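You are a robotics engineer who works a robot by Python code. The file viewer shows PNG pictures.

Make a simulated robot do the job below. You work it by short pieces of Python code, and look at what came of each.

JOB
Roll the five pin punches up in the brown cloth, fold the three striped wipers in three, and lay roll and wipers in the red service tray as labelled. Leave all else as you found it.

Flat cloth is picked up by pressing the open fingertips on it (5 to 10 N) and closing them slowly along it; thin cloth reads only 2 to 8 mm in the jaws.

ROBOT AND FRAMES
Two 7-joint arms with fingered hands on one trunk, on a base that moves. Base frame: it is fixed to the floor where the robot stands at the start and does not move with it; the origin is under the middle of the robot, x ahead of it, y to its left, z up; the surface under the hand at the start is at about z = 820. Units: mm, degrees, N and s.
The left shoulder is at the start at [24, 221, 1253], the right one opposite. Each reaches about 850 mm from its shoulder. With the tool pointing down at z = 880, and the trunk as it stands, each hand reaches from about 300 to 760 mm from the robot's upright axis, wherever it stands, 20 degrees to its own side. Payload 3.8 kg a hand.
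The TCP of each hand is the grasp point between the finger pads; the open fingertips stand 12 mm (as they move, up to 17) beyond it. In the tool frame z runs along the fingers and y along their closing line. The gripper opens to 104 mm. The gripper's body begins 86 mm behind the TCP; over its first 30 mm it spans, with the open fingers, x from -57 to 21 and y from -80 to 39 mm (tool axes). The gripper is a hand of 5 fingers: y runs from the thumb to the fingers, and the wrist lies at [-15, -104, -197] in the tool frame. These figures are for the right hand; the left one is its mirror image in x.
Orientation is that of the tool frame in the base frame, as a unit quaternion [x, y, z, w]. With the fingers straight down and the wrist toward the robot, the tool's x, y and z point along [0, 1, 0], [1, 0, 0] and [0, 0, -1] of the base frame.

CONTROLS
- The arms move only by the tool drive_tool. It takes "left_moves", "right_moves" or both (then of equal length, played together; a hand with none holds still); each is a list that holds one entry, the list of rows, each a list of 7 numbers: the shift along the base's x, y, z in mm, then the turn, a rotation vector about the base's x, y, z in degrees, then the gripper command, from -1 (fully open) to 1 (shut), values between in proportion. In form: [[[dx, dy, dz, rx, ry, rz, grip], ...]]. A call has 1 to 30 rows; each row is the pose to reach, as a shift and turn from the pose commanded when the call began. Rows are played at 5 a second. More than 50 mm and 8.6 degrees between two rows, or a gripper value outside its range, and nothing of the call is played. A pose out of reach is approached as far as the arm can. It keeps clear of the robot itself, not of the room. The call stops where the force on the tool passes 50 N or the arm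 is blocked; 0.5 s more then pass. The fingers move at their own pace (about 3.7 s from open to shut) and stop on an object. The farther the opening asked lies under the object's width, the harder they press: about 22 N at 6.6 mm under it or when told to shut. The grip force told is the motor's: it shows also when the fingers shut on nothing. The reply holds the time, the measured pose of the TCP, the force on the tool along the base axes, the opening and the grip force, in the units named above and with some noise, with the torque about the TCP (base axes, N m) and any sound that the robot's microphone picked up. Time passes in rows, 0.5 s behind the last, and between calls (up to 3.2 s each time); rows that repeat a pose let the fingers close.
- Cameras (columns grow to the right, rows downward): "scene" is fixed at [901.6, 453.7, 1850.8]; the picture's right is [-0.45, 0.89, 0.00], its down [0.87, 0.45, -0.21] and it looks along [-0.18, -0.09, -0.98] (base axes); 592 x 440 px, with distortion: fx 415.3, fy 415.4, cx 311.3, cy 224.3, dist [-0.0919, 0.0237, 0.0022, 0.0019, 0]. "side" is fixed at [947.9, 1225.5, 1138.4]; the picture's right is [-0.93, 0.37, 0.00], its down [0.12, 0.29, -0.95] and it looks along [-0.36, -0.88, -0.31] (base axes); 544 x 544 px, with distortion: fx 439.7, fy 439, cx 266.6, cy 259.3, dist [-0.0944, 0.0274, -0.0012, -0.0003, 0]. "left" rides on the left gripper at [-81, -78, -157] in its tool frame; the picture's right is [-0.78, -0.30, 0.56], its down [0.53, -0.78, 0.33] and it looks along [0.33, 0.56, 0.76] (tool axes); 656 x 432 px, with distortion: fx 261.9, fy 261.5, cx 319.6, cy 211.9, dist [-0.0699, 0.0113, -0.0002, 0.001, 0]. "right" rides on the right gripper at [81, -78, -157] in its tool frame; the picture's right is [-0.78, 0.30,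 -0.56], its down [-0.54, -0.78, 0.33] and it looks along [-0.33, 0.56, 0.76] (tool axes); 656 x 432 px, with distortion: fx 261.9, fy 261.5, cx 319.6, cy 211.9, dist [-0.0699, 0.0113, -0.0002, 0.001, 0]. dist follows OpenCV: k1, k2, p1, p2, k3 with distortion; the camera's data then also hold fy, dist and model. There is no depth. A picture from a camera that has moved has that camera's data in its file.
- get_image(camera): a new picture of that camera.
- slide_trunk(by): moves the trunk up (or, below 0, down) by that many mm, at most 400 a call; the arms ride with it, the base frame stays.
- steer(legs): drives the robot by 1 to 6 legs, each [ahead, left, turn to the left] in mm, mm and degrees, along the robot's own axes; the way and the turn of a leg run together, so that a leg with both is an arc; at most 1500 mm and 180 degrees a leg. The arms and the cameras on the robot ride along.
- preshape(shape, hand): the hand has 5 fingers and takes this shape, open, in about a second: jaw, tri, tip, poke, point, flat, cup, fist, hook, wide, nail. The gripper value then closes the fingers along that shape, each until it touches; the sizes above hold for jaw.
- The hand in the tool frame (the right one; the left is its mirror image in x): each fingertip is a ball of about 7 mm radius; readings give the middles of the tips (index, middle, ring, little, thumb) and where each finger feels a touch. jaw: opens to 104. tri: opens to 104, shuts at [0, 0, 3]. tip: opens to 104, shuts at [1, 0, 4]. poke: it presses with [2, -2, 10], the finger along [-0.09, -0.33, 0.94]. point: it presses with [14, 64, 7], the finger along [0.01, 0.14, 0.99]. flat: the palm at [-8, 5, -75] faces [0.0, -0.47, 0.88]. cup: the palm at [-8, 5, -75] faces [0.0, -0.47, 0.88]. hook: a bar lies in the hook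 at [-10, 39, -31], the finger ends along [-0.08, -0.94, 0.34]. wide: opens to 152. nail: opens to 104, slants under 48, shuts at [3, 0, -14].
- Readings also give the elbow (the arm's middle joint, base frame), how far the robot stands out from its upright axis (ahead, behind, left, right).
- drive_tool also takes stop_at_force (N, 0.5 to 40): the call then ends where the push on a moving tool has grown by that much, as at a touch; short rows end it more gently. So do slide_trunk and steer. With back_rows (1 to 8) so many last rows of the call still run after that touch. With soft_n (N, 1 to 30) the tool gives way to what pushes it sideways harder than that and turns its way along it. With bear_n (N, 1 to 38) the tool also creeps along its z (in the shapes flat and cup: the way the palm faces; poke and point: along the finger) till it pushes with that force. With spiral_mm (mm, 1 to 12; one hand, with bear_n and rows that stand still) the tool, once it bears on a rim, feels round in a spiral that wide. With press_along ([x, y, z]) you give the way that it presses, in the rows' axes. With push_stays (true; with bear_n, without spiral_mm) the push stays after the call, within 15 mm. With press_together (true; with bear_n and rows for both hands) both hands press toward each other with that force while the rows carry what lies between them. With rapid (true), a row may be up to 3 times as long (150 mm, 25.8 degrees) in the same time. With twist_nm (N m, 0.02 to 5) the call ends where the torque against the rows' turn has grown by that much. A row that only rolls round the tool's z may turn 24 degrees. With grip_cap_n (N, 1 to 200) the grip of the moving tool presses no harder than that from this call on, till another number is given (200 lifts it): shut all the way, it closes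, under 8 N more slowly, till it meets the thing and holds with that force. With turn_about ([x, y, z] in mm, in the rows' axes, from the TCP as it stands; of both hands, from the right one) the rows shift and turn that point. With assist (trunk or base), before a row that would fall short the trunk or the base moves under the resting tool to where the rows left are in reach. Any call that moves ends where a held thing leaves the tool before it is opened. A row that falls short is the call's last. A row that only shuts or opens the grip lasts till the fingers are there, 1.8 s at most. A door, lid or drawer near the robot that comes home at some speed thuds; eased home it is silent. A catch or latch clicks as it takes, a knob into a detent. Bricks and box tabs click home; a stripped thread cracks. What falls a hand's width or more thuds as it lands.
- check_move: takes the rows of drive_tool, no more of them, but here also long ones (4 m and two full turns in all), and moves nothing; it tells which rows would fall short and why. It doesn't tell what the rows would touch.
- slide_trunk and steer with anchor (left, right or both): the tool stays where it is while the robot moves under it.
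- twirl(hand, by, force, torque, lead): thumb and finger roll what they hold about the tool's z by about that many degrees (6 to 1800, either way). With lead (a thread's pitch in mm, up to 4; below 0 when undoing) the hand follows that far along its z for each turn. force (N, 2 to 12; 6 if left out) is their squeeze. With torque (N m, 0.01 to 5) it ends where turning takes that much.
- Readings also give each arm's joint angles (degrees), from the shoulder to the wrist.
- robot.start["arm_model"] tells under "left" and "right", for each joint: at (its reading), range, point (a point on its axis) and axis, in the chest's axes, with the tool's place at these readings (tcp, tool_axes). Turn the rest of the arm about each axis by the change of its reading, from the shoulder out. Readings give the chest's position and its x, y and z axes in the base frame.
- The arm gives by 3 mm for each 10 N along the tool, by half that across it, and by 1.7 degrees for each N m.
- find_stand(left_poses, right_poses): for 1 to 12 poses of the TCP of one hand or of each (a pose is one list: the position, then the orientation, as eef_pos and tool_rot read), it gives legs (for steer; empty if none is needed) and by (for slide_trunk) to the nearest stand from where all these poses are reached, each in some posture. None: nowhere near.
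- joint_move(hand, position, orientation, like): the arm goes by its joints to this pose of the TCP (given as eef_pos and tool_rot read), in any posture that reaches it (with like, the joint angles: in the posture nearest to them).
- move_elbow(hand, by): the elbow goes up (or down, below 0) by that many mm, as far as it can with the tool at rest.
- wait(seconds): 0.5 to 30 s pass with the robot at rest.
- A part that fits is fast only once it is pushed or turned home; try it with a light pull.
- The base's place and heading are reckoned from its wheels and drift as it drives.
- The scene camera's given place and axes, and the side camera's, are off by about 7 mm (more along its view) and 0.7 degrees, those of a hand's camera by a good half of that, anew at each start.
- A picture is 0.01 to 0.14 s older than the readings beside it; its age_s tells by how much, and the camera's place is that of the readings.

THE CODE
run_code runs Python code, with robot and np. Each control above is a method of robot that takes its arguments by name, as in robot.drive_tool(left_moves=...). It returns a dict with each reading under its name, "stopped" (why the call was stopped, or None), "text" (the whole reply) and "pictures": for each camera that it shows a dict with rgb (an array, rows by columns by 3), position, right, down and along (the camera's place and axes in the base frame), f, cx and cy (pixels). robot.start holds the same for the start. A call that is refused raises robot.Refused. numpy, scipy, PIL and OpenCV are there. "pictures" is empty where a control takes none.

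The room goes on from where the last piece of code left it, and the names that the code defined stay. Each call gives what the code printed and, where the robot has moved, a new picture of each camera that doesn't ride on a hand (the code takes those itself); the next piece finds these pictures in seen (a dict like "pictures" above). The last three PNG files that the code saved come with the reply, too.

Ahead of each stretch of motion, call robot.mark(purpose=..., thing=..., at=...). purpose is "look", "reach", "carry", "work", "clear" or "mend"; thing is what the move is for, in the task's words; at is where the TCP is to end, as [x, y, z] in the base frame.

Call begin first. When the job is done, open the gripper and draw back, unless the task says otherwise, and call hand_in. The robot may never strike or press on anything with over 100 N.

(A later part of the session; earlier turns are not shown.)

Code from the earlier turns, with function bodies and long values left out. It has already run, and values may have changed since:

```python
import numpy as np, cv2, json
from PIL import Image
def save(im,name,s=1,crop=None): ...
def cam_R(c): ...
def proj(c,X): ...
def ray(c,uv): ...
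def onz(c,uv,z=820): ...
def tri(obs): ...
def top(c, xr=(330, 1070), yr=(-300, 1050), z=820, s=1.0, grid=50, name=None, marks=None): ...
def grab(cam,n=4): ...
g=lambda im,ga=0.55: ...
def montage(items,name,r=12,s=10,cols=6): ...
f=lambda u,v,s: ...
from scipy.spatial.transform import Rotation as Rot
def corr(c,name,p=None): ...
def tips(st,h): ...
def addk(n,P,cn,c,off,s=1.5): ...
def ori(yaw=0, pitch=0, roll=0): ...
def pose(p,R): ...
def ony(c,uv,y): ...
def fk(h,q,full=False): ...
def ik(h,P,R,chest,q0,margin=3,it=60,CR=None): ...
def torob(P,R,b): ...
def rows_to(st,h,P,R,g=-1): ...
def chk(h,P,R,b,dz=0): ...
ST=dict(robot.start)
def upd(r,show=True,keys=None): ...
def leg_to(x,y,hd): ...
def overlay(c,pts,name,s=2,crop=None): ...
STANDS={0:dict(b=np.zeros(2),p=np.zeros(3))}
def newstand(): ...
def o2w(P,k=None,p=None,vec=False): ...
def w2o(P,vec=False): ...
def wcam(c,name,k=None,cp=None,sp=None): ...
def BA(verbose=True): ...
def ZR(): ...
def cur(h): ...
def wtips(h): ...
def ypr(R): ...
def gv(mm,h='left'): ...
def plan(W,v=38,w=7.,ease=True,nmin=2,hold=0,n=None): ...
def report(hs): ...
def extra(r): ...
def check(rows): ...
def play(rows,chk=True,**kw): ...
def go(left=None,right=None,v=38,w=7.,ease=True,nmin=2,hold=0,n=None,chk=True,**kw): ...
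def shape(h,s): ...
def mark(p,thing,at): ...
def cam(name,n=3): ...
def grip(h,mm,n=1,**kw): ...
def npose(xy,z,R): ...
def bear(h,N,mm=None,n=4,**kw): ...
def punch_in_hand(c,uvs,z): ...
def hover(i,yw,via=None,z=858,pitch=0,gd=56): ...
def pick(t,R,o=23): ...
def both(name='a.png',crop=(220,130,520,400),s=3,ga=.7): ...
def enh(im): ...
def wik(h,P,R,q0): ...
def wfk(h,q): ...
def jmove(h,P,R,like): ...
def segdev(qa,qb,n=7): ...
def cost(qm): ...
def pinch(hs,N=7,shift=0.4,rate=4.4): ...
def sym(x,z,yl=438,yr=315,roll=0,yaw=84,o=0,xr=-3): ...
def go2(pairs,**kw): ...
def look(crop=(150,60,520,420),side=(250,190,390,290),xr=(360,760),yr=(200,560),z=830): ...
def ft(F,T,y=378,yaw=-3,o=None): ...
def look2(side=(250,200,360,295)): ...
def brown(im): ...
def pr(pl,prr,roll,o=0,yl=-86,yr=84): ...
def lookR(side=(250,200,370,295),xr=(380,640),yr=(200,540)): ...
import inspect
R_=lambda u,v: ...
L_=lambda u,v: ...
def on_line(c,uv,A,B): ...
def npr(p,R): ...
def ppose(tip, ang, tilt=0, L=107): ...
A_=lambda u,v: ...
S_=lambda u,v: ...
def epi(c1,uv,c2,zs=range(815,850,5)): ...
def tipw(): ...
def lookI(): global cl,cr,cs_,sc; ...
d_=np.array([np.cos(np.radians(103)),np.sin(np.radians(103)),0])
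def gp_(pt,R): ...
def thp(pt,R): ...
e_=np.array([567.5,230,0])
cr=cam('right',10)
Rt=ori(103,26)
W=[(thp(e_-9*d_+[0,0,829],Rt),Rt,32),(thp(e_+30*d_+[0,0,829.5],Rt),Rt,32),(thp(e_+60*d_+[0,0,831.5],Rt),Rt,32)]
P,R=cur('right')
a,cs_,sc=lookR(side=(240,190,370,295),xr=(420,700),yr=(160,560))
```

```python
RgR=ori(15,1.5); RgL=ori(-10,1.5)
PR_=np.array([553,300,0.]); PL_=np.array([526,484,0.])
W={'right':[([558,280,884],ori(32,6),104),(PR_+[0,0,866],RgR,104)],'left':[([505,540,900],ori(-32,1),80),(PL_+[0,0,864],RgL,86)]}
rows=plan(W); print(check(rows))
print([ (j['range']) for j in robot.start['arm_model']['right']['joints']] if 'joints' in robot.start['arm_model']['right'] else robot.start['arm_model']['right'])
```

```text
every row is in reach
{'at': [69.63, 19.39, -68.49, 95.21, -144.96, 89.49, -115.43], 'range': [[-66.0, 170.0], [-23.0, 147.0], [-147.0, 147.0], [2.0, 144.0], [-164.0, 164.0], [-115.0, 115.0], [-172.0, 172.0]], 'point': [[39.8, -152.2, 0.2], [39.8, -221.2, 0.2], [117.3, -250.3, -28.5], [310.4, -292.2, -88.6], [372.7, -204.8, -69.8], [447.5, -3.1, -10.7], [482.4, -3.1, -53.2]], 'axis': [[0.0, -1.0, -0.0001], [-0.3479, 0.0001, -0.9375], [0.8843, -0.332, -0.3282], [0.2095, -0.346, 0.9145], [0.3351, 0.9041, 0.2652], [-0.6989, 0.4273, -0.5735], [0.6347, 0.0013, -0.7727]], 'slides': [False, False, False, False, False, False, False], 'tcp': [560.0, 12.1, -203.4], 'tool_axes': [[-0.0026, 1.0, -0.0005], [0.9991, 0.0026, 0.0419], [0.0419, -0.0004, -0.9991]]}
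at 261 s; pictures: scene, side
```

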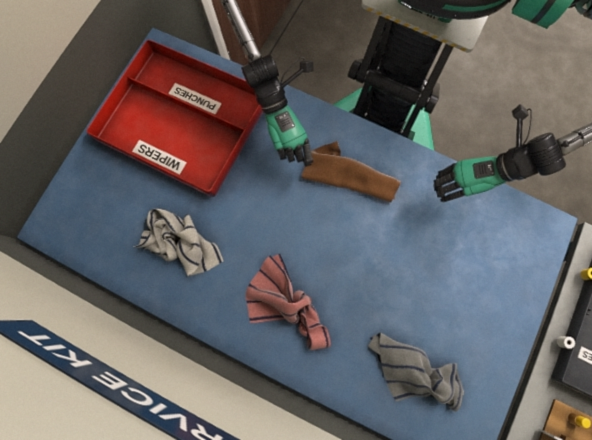

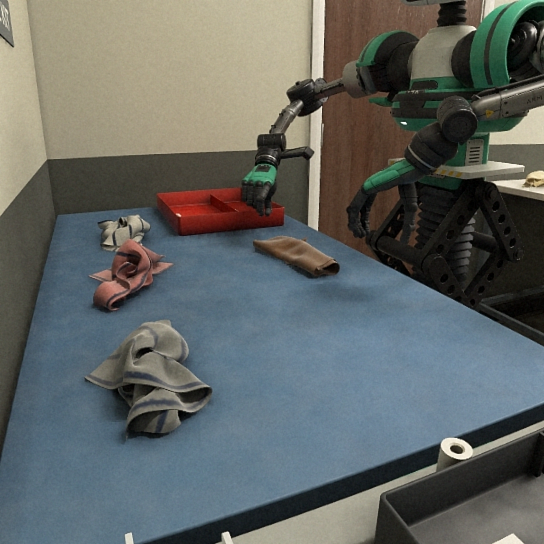

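```python
mark('reach','brown roll with the pin punches',PR_+[0,0,832])
shape('right','jaw')
go(**W,hold=1)
for h in('left','right'): print(wtips(h)[[0,1,2,4]].ravel())
a=[cam('left',2),cam('right',2)]
ims=[]
for c_,h in zip(a,('left','right')):
    t=wtips(h); overlay(dict(c_,rgb=g(c_['rgb'],.6)),{k:np.r_[t[i][:2],823] for k,i in zip('imrT',(0,1,2,4))},'t.png',s=2.2,crop=(120,60,540,400) ); ims.append(np.array(Image.open('t.png')))
Image.fromarray(np.hstack(ims)).save('a.png')
cs_=cam('side',4); save(g(cs_['rgb'],.6),'c.png',7,crop=(230,130,400,295))
```

```text
right jaw [[5.2, 56.4, 4.0], [-10.9, 54.9, 4.1], [-26.3, 52.5, 2.3], [-42.6, 47.9, -14.6], [1.5, -58.3, 2.4]]
  > left joints allow a turn about the tool's z of: [230.0, -80.0]
  > right joints allow a turn about the tool's z of: [70.0, -220.0]
left W [526.  483.  864.5] ypr [-9.7  1.3 -0.1] F [0.0, -0.1, 0.4] open 88.2 gf 0.0 q [16, 43, -48, 126, 10, -73, 51] elb [ 226.  780. 1034.]
right W [552.5 299.7 865.4] ypr [14.8  1.5  0.4] F [0.2, -0.4, 0.3] open 95.8 gf 0.0 q [50, 49, -79, 120, 20, -64, 65] elb [ 320.  -44. 1109.]
[574.6 468.7 861.6 577.3 485.7 862.1 581.  501.7 864.7 476.1 491.1 860.4]
[607.9 320.3 863.7 612.3 303.9 863.7 617.  287.7 866.6 494.7 284.7 861.8]
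at 271 s; pictures: scene, side, t.png, a.png, c.png
```

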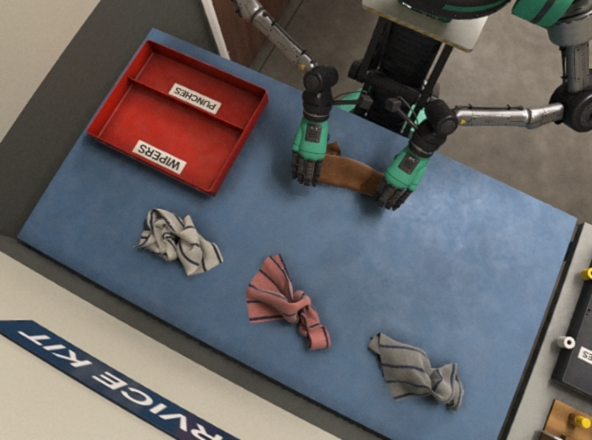

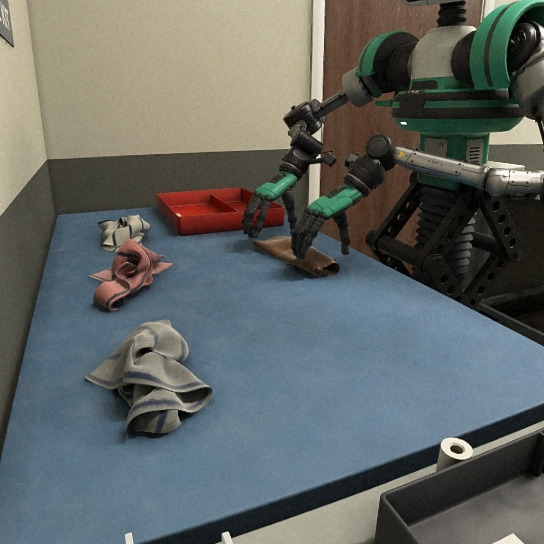

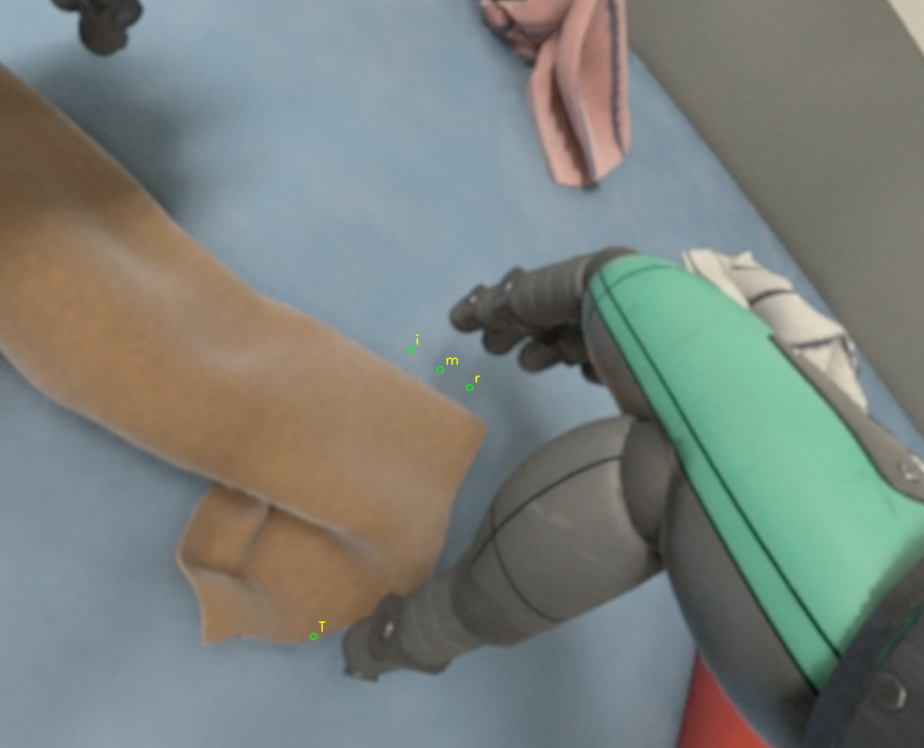

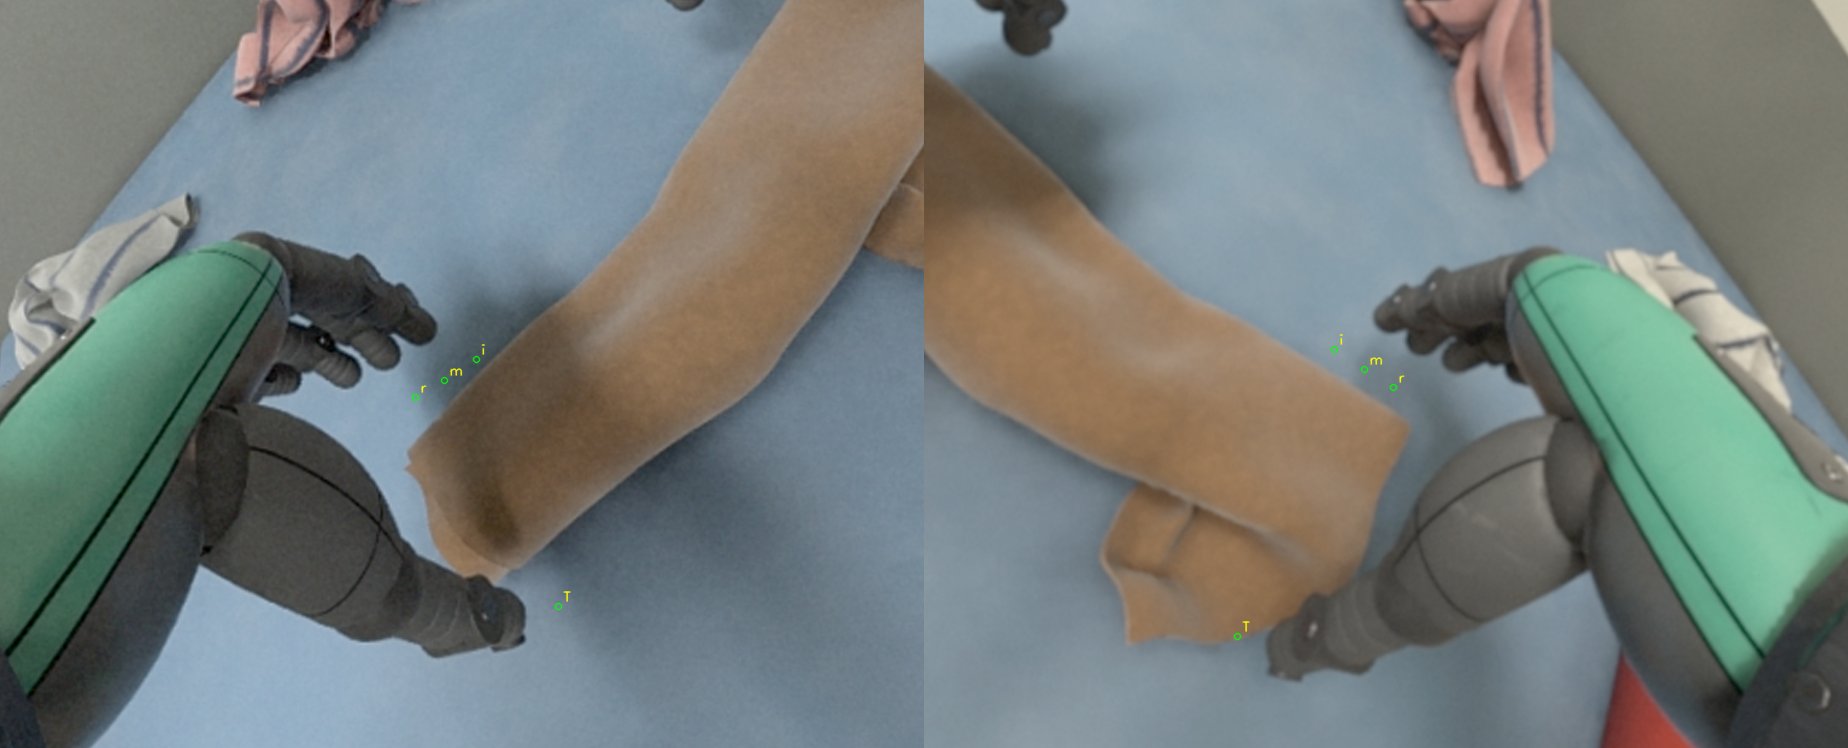

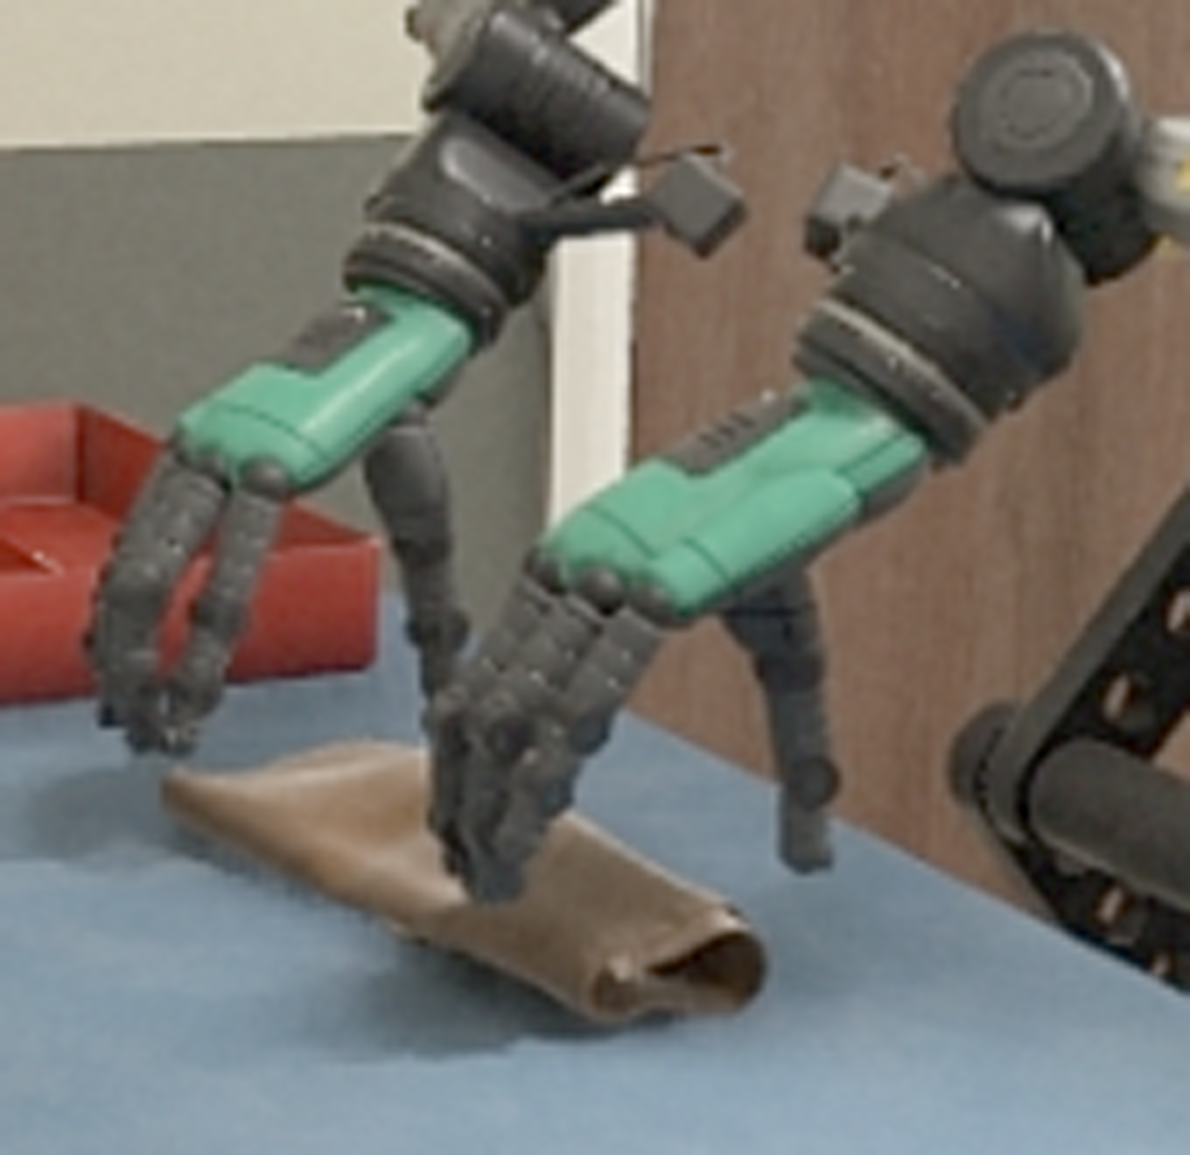

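```python
PR_=np.array([551,302,0.]); PL_=np.array([526,484,0.])
go(right=[(PR_+[0,0,833],RgR,100)],left=[(PL_+[0,0,831],RgL,84)],v=14)
pinch({'right':(PR_[:2],RgR,100,831.5),'left':(PL_[:2],RgL,84,829.5)},N=5,shift=0,rate=5)
for h in('left','right'): print(wtips(h)[[0,1,2,4]].ravel())
a,cs_,sc=lookR(side=(240,180,370,295),xr=(420,700),yr=(200,580))
```

```text
> left joints allow a turn about the tool's z of: [230.0, -100.0]
  > right joints allow a turn about the tool's z of: [120.0, -220.0]
left W [525.8 484.7 830.7] ypr [-10.3   1.6   0.3] F [0.0, 0.0, 0.2] open 83.9 gf 0.1 q [15, 43, -50, 122, 6, -68, 52] elb [ 220.  780. 1032.]
right W [551.5 302.3 833.4] ypr [15.5  1.6 -0.1] F [0.4, -0.4, 0.4] open 95.0 gf 0.0 q [47, 47, -81, 116, 16, -61, 66] elb [ 316.  -37. 1097.]
  > left_mean force: [0.71, -0.18, 4.47]
  > left_touch: [-, -, -, -, [-3.2, -56.4, 9.8]]
  > right_mean force: [1.05, -0.1, 4.94]
  > left joints allow a turn about the tool's z of: [230.0, -100.0]
  > right joints allow a turn about the tool's z of: [80.0, -220.0]
left W [526.6 483.7 826.8] ypr [-9.8  0.8 -0.1] F [0.6, -0.1, 5.5] open 86.8 gf 0.0 q [15, 42, -50, 120, 7, -68, 52] elb [ 221.  777. 1030.]
right W [551.  302.  830.2] ypr [15.   1.3 -0. ] F [1.1, -0.2, 5.6] open 98.3 gf 0.0 q [46, 46, -81, 115, 16, -61, 66] elb [ 316.  -35. 1095.]
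[603.8 322.7 828.4 609.2 306.5 827.1 494.9 287.2 826.6]
[573.6 469.5 824.3 577.5 485.6 823.3 477.5 492.7 822.7]
  > left_mean force: [-0.08, 0.07, 4.85]
  > left_touch: [[-11.3, 14.8, 11.6], -, -, -, -]
  > right_mean force: [0.79, -0.3, 5.02]
  > right_touch: [[6.7, 13.1, 6.5], -, -, -, -]
  > left joints allow a turn about the tool's z of: [230.0, -100.0]
  > right joints allow a turn about the tool's z of: [80.0, -220.0]
left W [526.9 484.1 826.3] ypr [-9.7  1.9 -0.3] F [0.8, 1.8, 4.9] open 9.0 gf 21.9 q [14, 42, -50, 121, 6, -66, 52] elb [ 218.  778. 1030.]
right W [551.4 301.9 830.5] ypr [14.8  1.6 -0.1] F [0.6, -1.4, 5.7] open 17.3 gf 18.4 q [46, 46, -81, 115, 16, -61, 66] elb [ 316.  -35. 1094.]
right [[5.8, 17.6, 4.3], [-10.9, 16.3, 4.2], [-26.7, 10.3, 1.2], [-42.9, 11.4, -11.5], [0.3, -13.2, 1.6]]
left [[-6.7, 14.8, 3.1], [12.2, 9.9, 3.5], [27.8, 8.3, -0.2], [42.7, 9.7, -12.4], [-0.6, -3.0, -0.3]]
[540.5 475.  823.7 538.8 494.4 823.1 539.7 510.1 826.6 523.8 484.  826.5]
[567.  312.  826.7 570.  295.5 826.8 568.2 278.7 829.6 538.6 298.8 828.5]
at 290 s; pictures: scene, side, a.png, c.png, b.png
```

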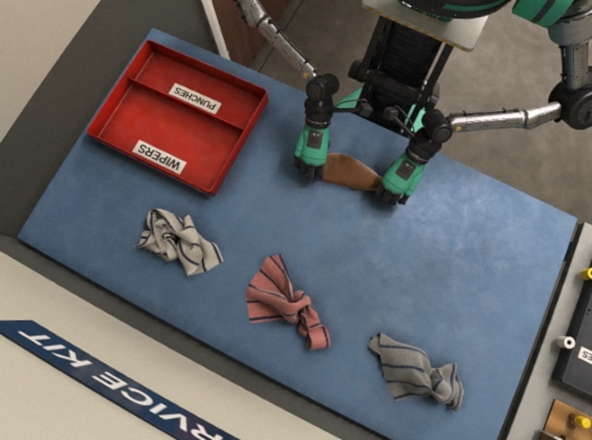

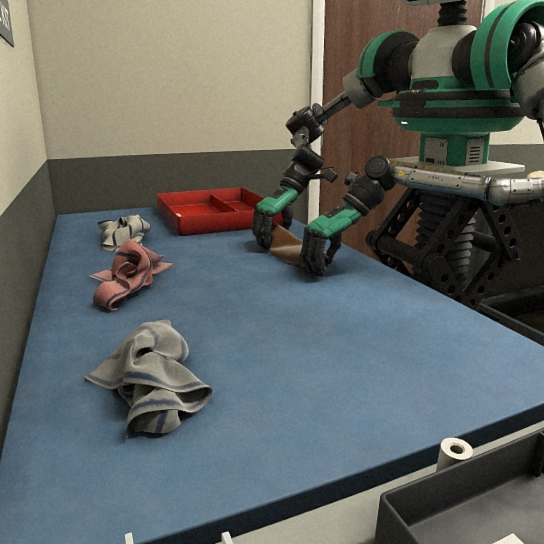

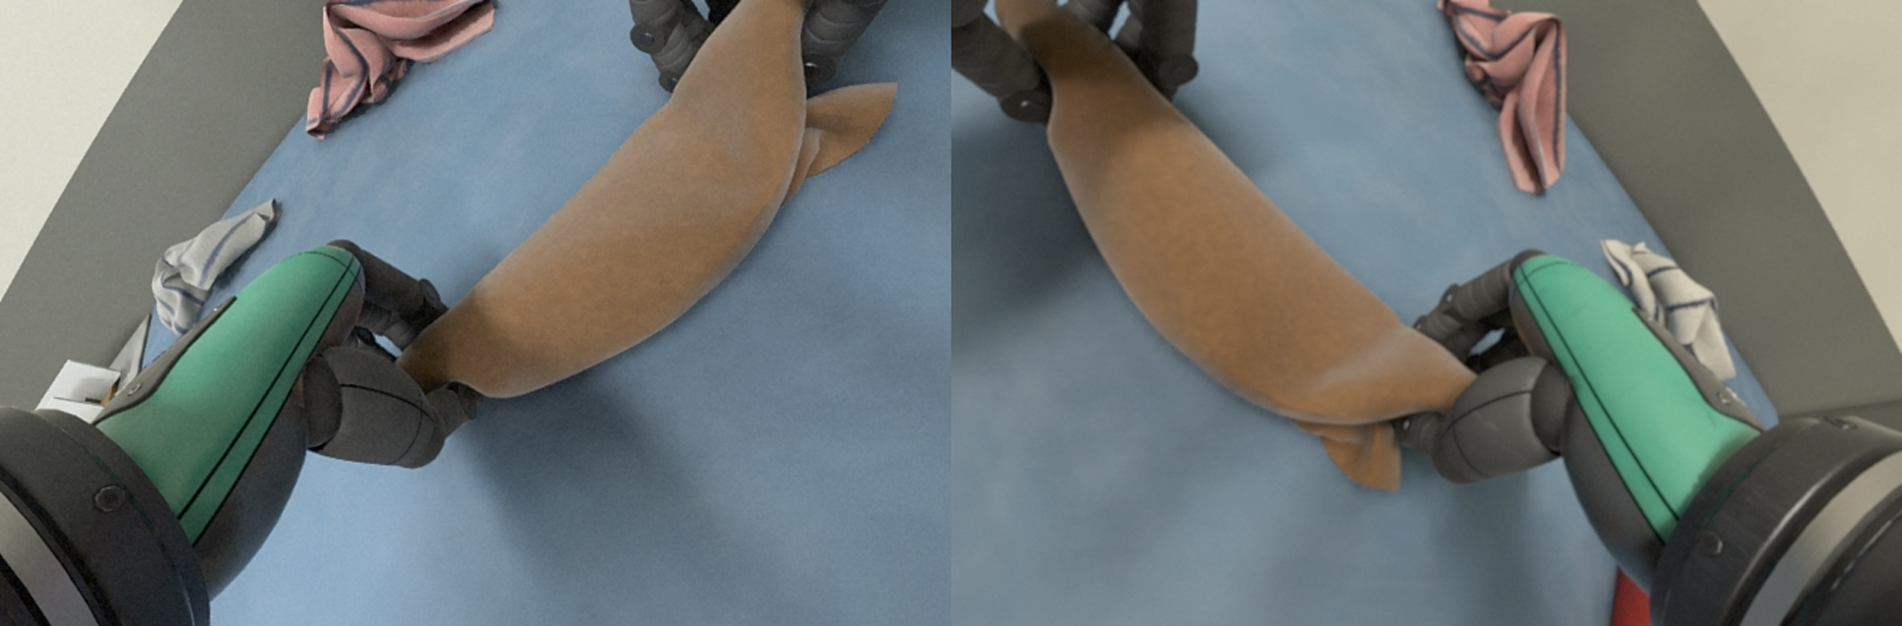

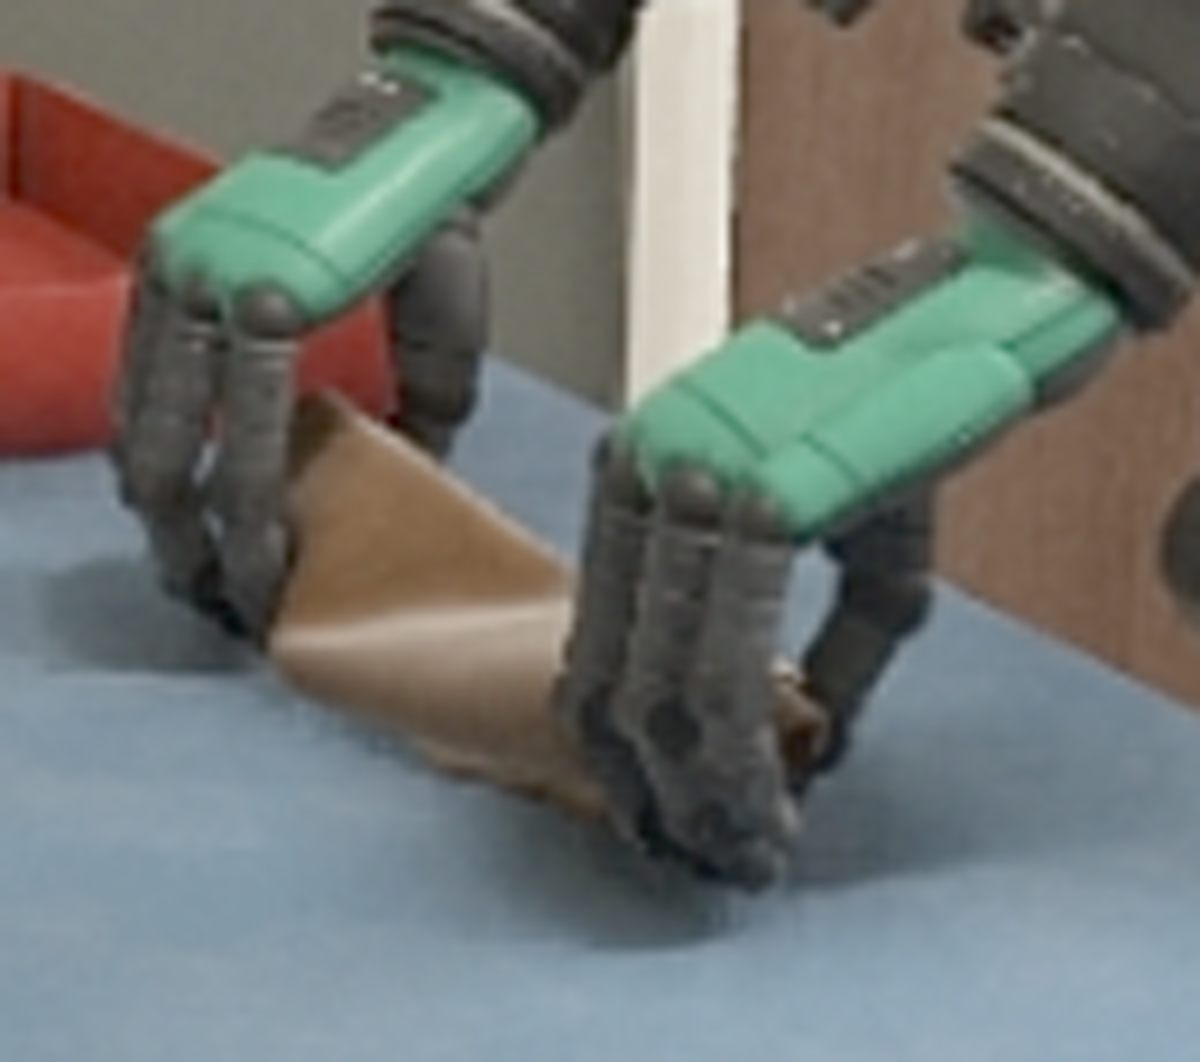

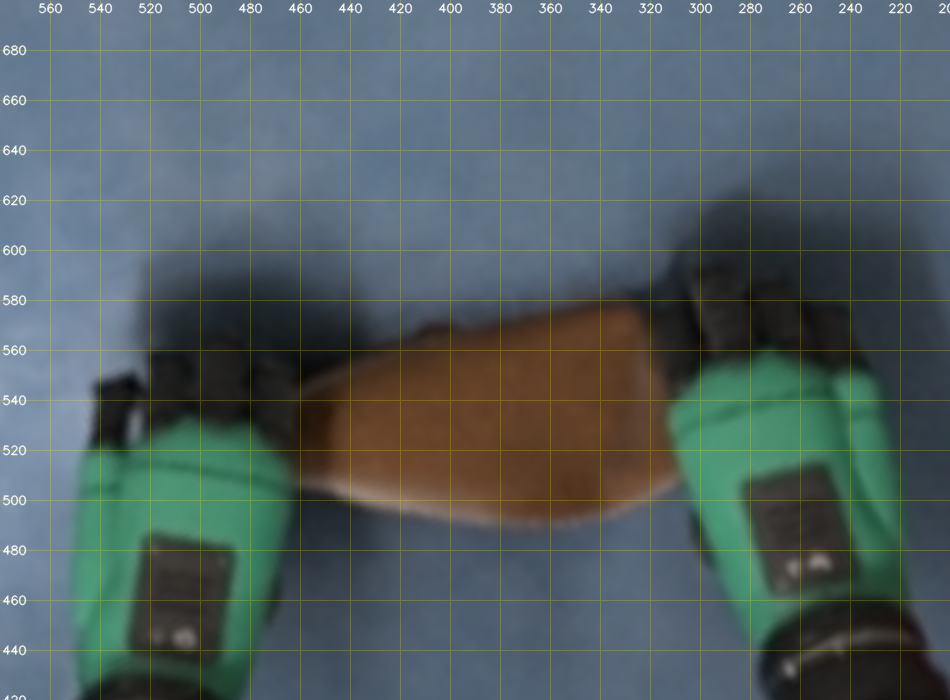

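```python
Pl,Rl=cur('left'); Pr,Rr=cur('right')
mark('carry','brown roll with the pin punches',Pr+[0,0,42])
go(left=[(Pl+[0,0,42],Rl,0)],right=[(Pr+[0,0,42],Rr,0)],v=9,hold=2)
a,cs_,sc=lookR(side=(240,170,370,295),xr=(420,700),yr=(200,580))
```

```text
> left_mean force: [-0.02, -0.19, -2.97]
  > right_mean force: [0.08, -0.02, -2.43]
  > left joints allow a turn about the tool's z of: [230.0, -80.0]
  > right joints allow a turn about the tool's z of: [110.0, -220.0]
left W [526.1 483.4 865.3] ypr [-9.7  1.6 -0.1] F [0.2, -0.3, -2.7] open 7.9 gf 22.1 q [16, 43, -48, 126, 10, -73, 51] elb [ 226.  782. 1036.]
right W [551.  301.2 869.7] ypr [15.   1.4 -0.1] F [0.1, 0.0, -2.5] open 5.4 gf 20.4 q [49, 48, -78, 120, 20, -66, 64] elb [ 319.  -43. 1107.]
at 292 s; pictures: scene, side, a.png, c.png, b.png
```

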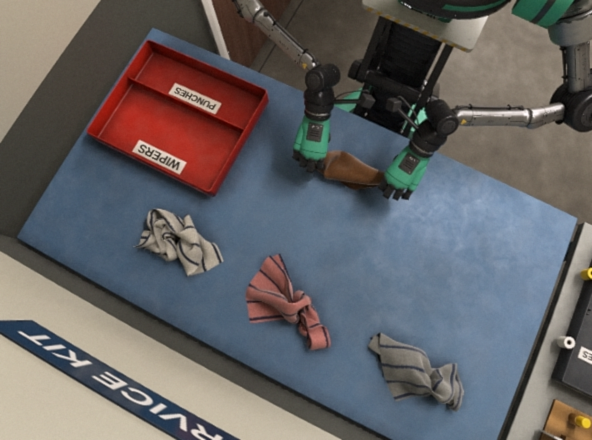

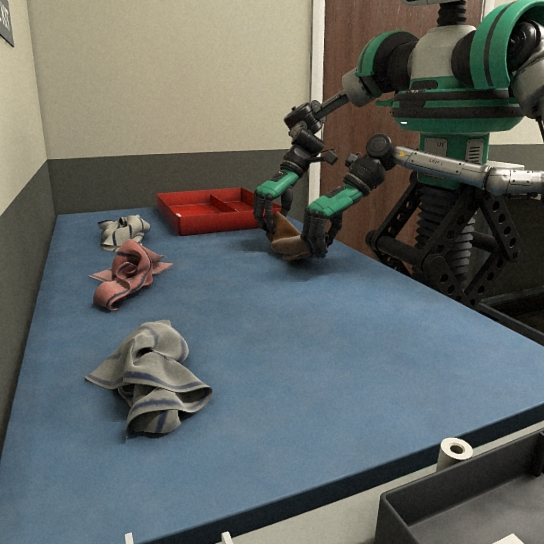

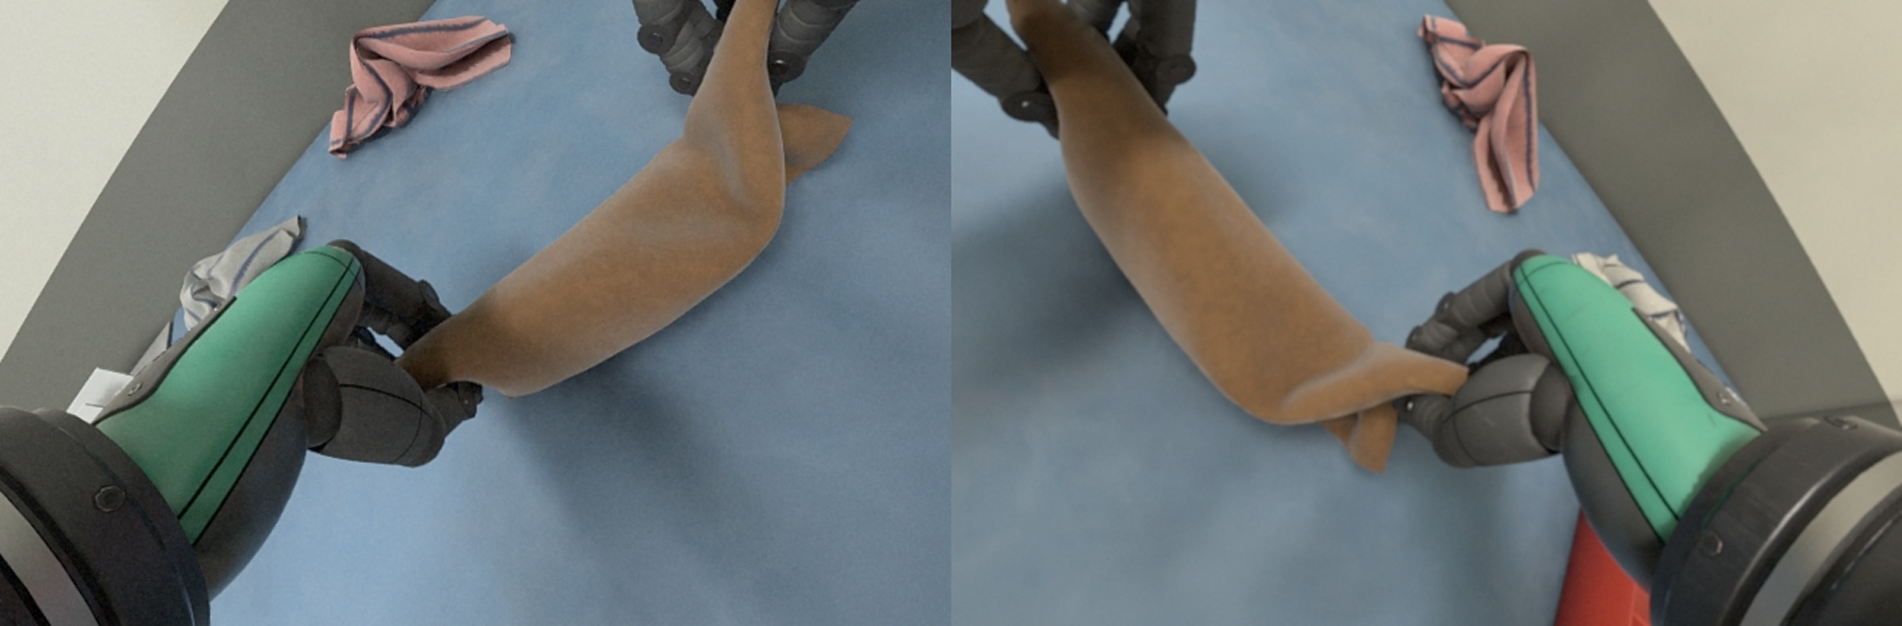

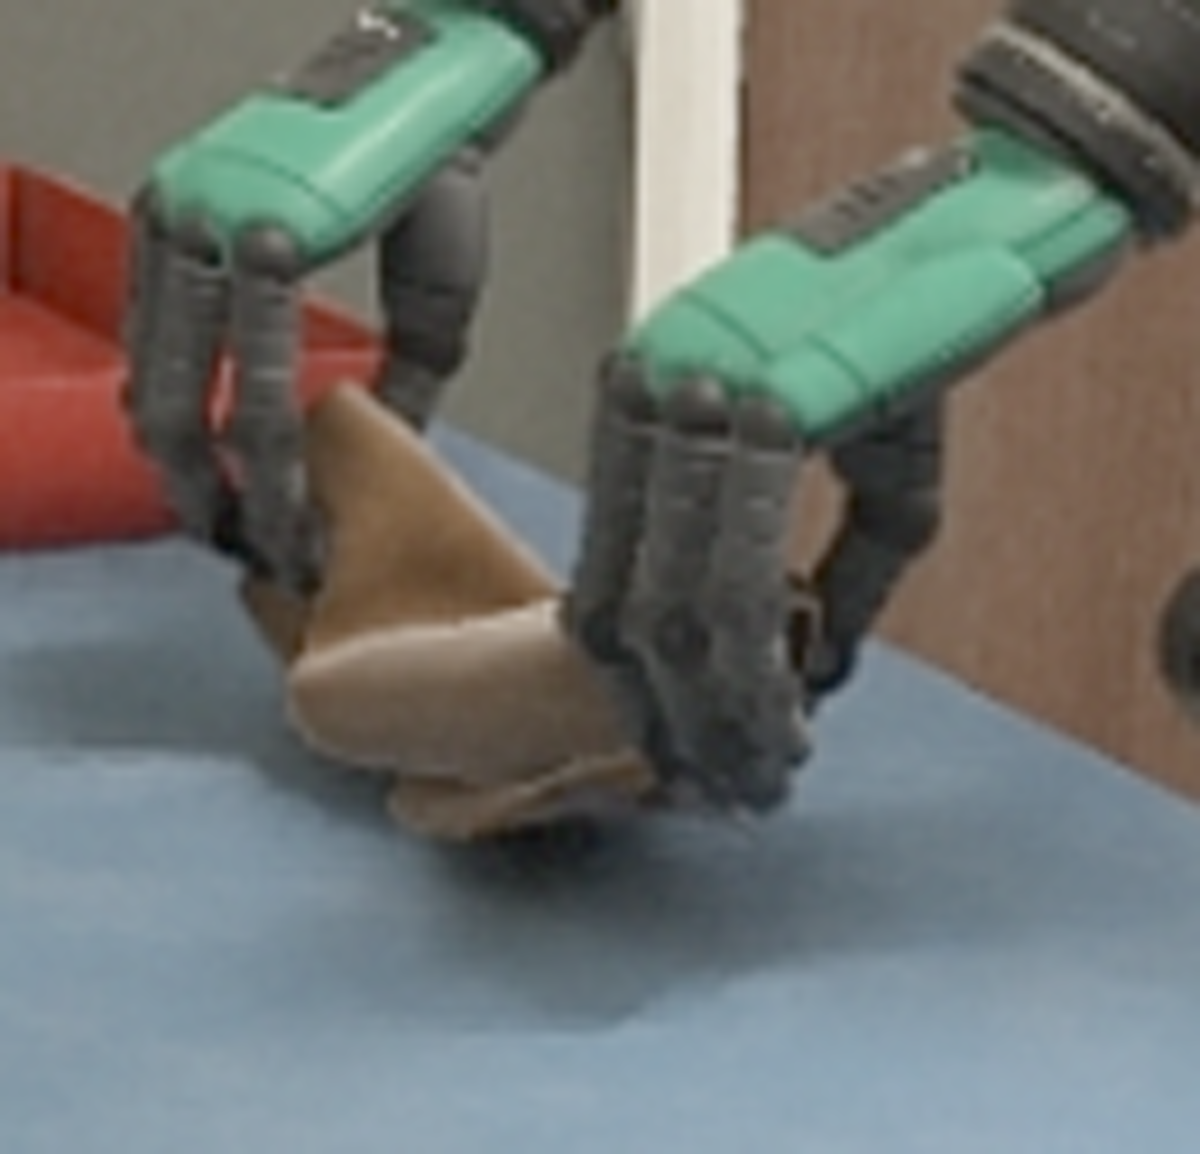

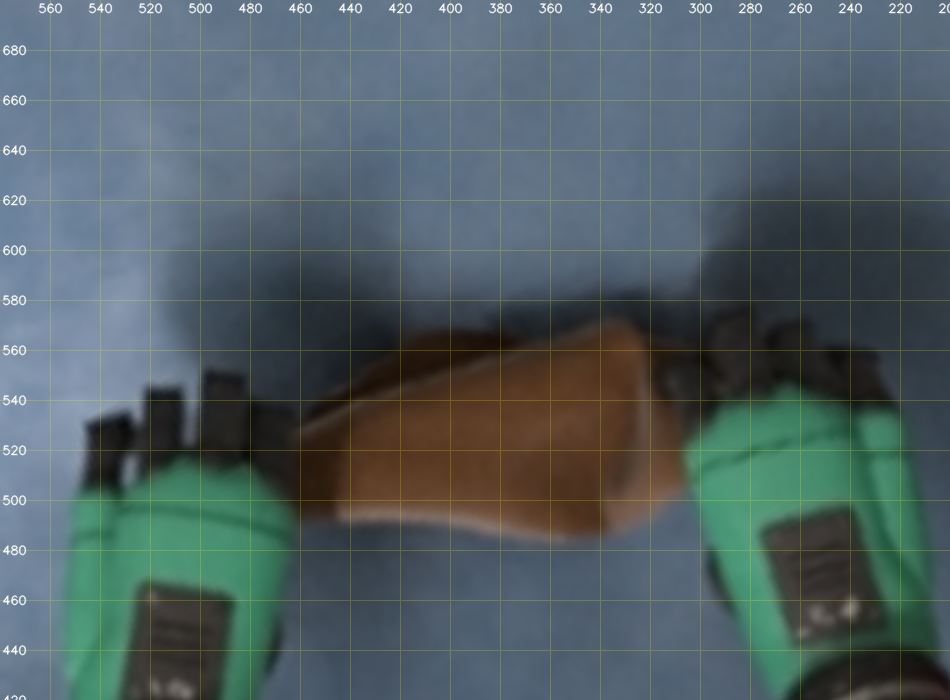

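```python
Pl,Rl=cur('left'); Pr,Rr=cur('right'); print(np.linalg.norm((Pl-Pr)[:2]))
W={'left':[([522,450,915],ori(-12,4),0),([512,275,935],ori(-17,8),0)],'right':[([538,266,923],ori(13,4),0),([512,90,944],ori(10,8),0)]}
rows=plan(W,v=24,w=5); print(len(rows['left']),check(rows))
for h in W:
    q=wik(h,*W[h][-1][:2],ST[h+'_joint angles']); print(h,q)
```

```text
183.92240211567488
12 every row is in reach
left (array([ 29.2,   9.1, -64.2, 115. ,  -6.4, -88.8,  50.6]), np.float64(0.05373507001341009), array([[ 156. ,  527.8, 1252.6],
       [ 155.7,  596.8, 1252.6],
       [ 194.2,  610.8, 1175.2],
       [ 297.6,  617.5,  996.5],
       [ 339.1,  519.3, 1019. ],
       [ 390.2,  324.9, 1115.7],
       [ 427.6,  314. , 1076.9]]))
right (array([ 45.3,  97.8, -72.6, 137.2,  27. , -34.6,  64.2]), np.float64(0.20764001796542308), array([[ 157.7,  223.6, 1252.5],
       [ 158.1,  154.6, 1252.5],
       [ 150.6,   67.8, 1261.3],
       [ 158.4, -138.5, 1267. ],
       [ 243.4,  -93.8, 1215.5],
       [ 388.1,   49.6, 1124.6],
       [ 426.3,   56.9, 1085.8]]))
at 292 s; pictures: scene, side
```

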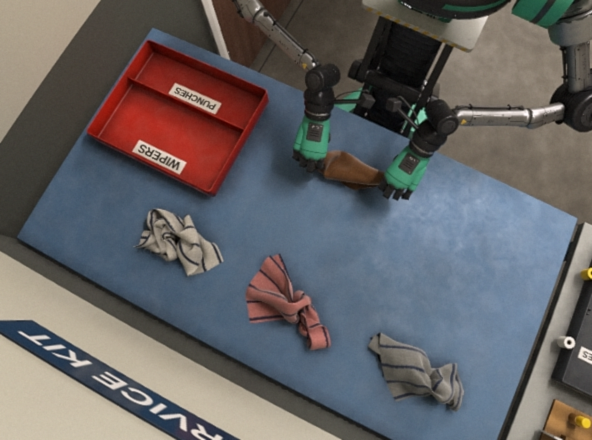

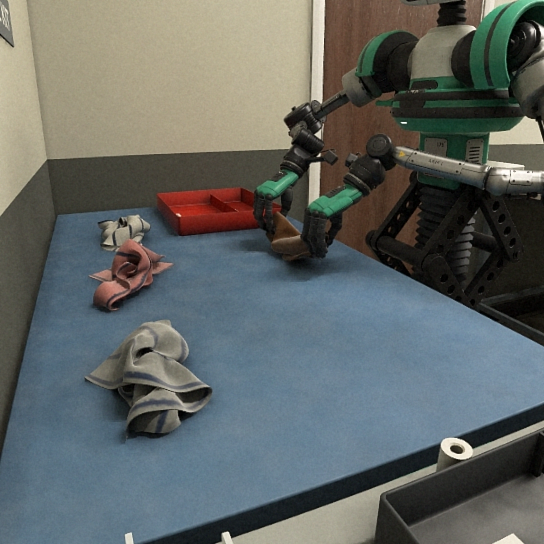

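```python
def base_w():
    b=ST['robot x, y, heading']; p=o2w(np.r_[b[:2],0]); return np.array([p[0],p[1],b[2]+STANDS[max(STANDS)].get('h',0)])
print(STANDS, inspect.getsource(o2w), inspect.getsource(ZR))
def to_cur(P,R,stand):
    # pose which, at the present stand, equals (P,R) seen from stand (world x,y,heading)
    b=base_w(); T=Rot.from_euler('z',b[2]-stand[2],degrees=True)
    return T.apply(np.array(P,float)-[stand[0],stand[1],0])+[b[0],b[1],0], T*R
def from_cur(P,stand):
    b=base_w(); T=Rot.from_euler('z',stand[2]-b[2],degrees=True)
    return T.apply(np.array(P,float)-[b[0],b[1],0])+[stand[0],stand[1],0]
for stand in [(110,215,-25),(100,225,-32),(100,235,-40)]:
    W={'left':[(*to_cur([510,15,935],ori(-19,8),stand),0),(*to_cur([495,15,842],ori(-19,10),stand),0)],
       'right':[(*to_cur([510,-170,944],ori(10,8),stand),0),(*to_cur([495,-170,848],ori(10,10),stand),0)]}
    rows=plan(W,v=30); print(stand,check(rows))
    for h in W:
        q=wik(h,*W[h][0][:2],ST[h+'_joint angles']); print(h,q[0].round(),from_cur(q[2][3],stand).round())
```

```text
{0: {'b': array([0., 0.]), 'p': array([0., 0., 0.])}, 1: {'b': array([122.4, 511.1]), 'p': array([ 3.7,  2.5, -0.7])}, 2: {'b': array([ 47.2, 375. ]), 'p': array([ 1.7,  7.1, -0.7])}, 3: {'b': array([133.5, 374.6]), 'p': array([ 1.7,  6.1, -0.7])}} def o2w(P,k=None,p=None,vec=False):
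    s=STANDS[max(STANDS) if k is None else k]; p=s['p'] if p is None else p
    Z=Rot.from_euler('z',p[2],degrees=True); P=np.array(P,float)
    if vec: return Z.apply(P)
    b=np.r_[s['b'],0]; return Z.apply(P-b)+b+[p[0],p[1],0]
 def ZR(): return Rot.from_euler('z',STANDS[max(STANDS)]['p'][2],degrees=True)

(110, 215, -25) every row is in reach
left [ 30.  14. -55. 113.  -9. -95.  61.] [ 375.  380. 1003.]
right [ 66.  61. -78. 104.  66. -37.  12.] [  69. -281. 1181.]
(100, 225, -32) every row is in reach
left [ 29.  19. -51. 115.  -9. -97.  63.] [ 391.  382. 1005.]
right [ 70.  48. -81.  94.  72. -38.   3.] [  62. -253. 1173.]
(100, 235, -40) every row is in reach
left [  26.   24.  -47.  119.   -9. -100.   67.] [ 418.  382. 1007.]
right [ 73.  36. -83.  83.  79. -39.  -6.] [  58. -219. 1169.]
at 292 s; pictures: scene, side
```

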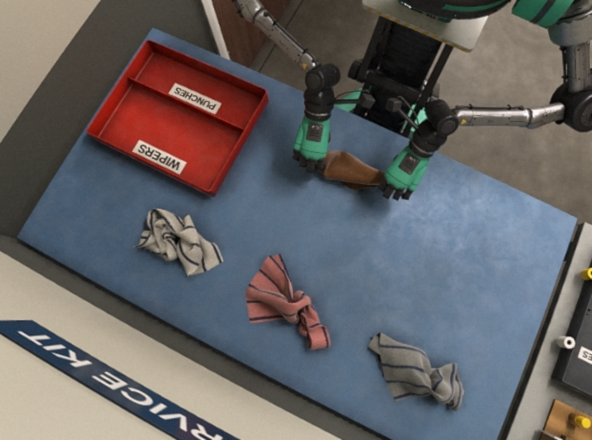

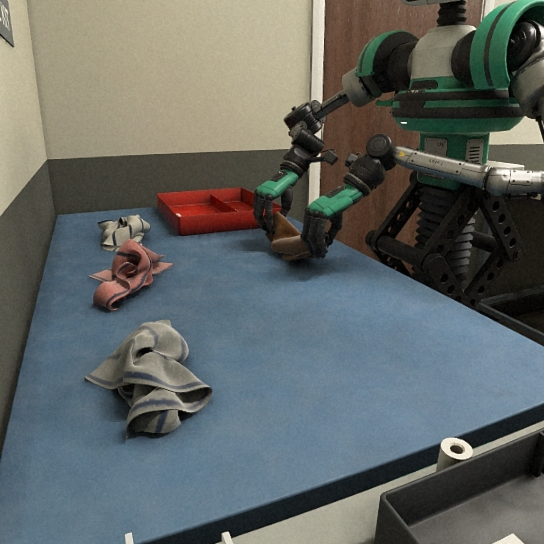

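```python
def base_w():
    b=ST['robot x, y, heading']; p=o2w(np.r_[b[:2],0]); return np.array([p[0],p[1],b[2]+STANDS[max(STANDS)]['p'][2]])
stand=(100,228,-34)
Lh=to_cur([510,15,935],ori(-19,8),stand); Rh=to_cur([510,-170,944],ori(10,8),stand)
mark('carry','brown roll with the pin punches',[500,-170,850])
rows=plan({'left':[(*Lh,0)],'right':[(*Rh,0)]},v=16,w=3.5); print(len(rows['left']))
# keep the hand separation constant along the way
sep=np.linalg.norm((Pl+rows['left'][:,:3]-Pr-rows['right'][:,:3])[:,:2],axis=1); print(sep.round())
play(rows)
print(from_cur(o2w(ST['right_elbow']),stand),ST['stands out'])
cs_=cam('side',4); save(g(cs_['rgb'],.6),'c.png',7,crop=(190,130,360,295))
```

```text
12
[183. 182. 181. 180. 179. 179. 179. 180. 181. 182. 183. 184.]
  > left joints allow a turn about the tool's z of: [250.0, -50.0]
  > right joints allow a turn about the tool's z of: [180.0, -100.0]
left W [594.1 432.8 935.5] ypr [14.9  7.8 -0.2] F [0.5, -0.9, -2.3] open 7.6 gf 22.1 q [28, 19, -50, 116, -9, -98, 63] elb [ 294.  673. 1004.]
right W [697.2 279.2 944.4] ypr [43.5  8.   0. ] F [-0.5, 0.5, -2.6] open 2.9 gf 22.2 q [67, 46, -76, 92, 71, -41, 2] elb [ 363.  -34. 1160.]
[  57.  -238.7 1160.1] [620.0, 360.0, 360.0, 480.0]
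at 296 s; pictures: scene, side, c.png
```

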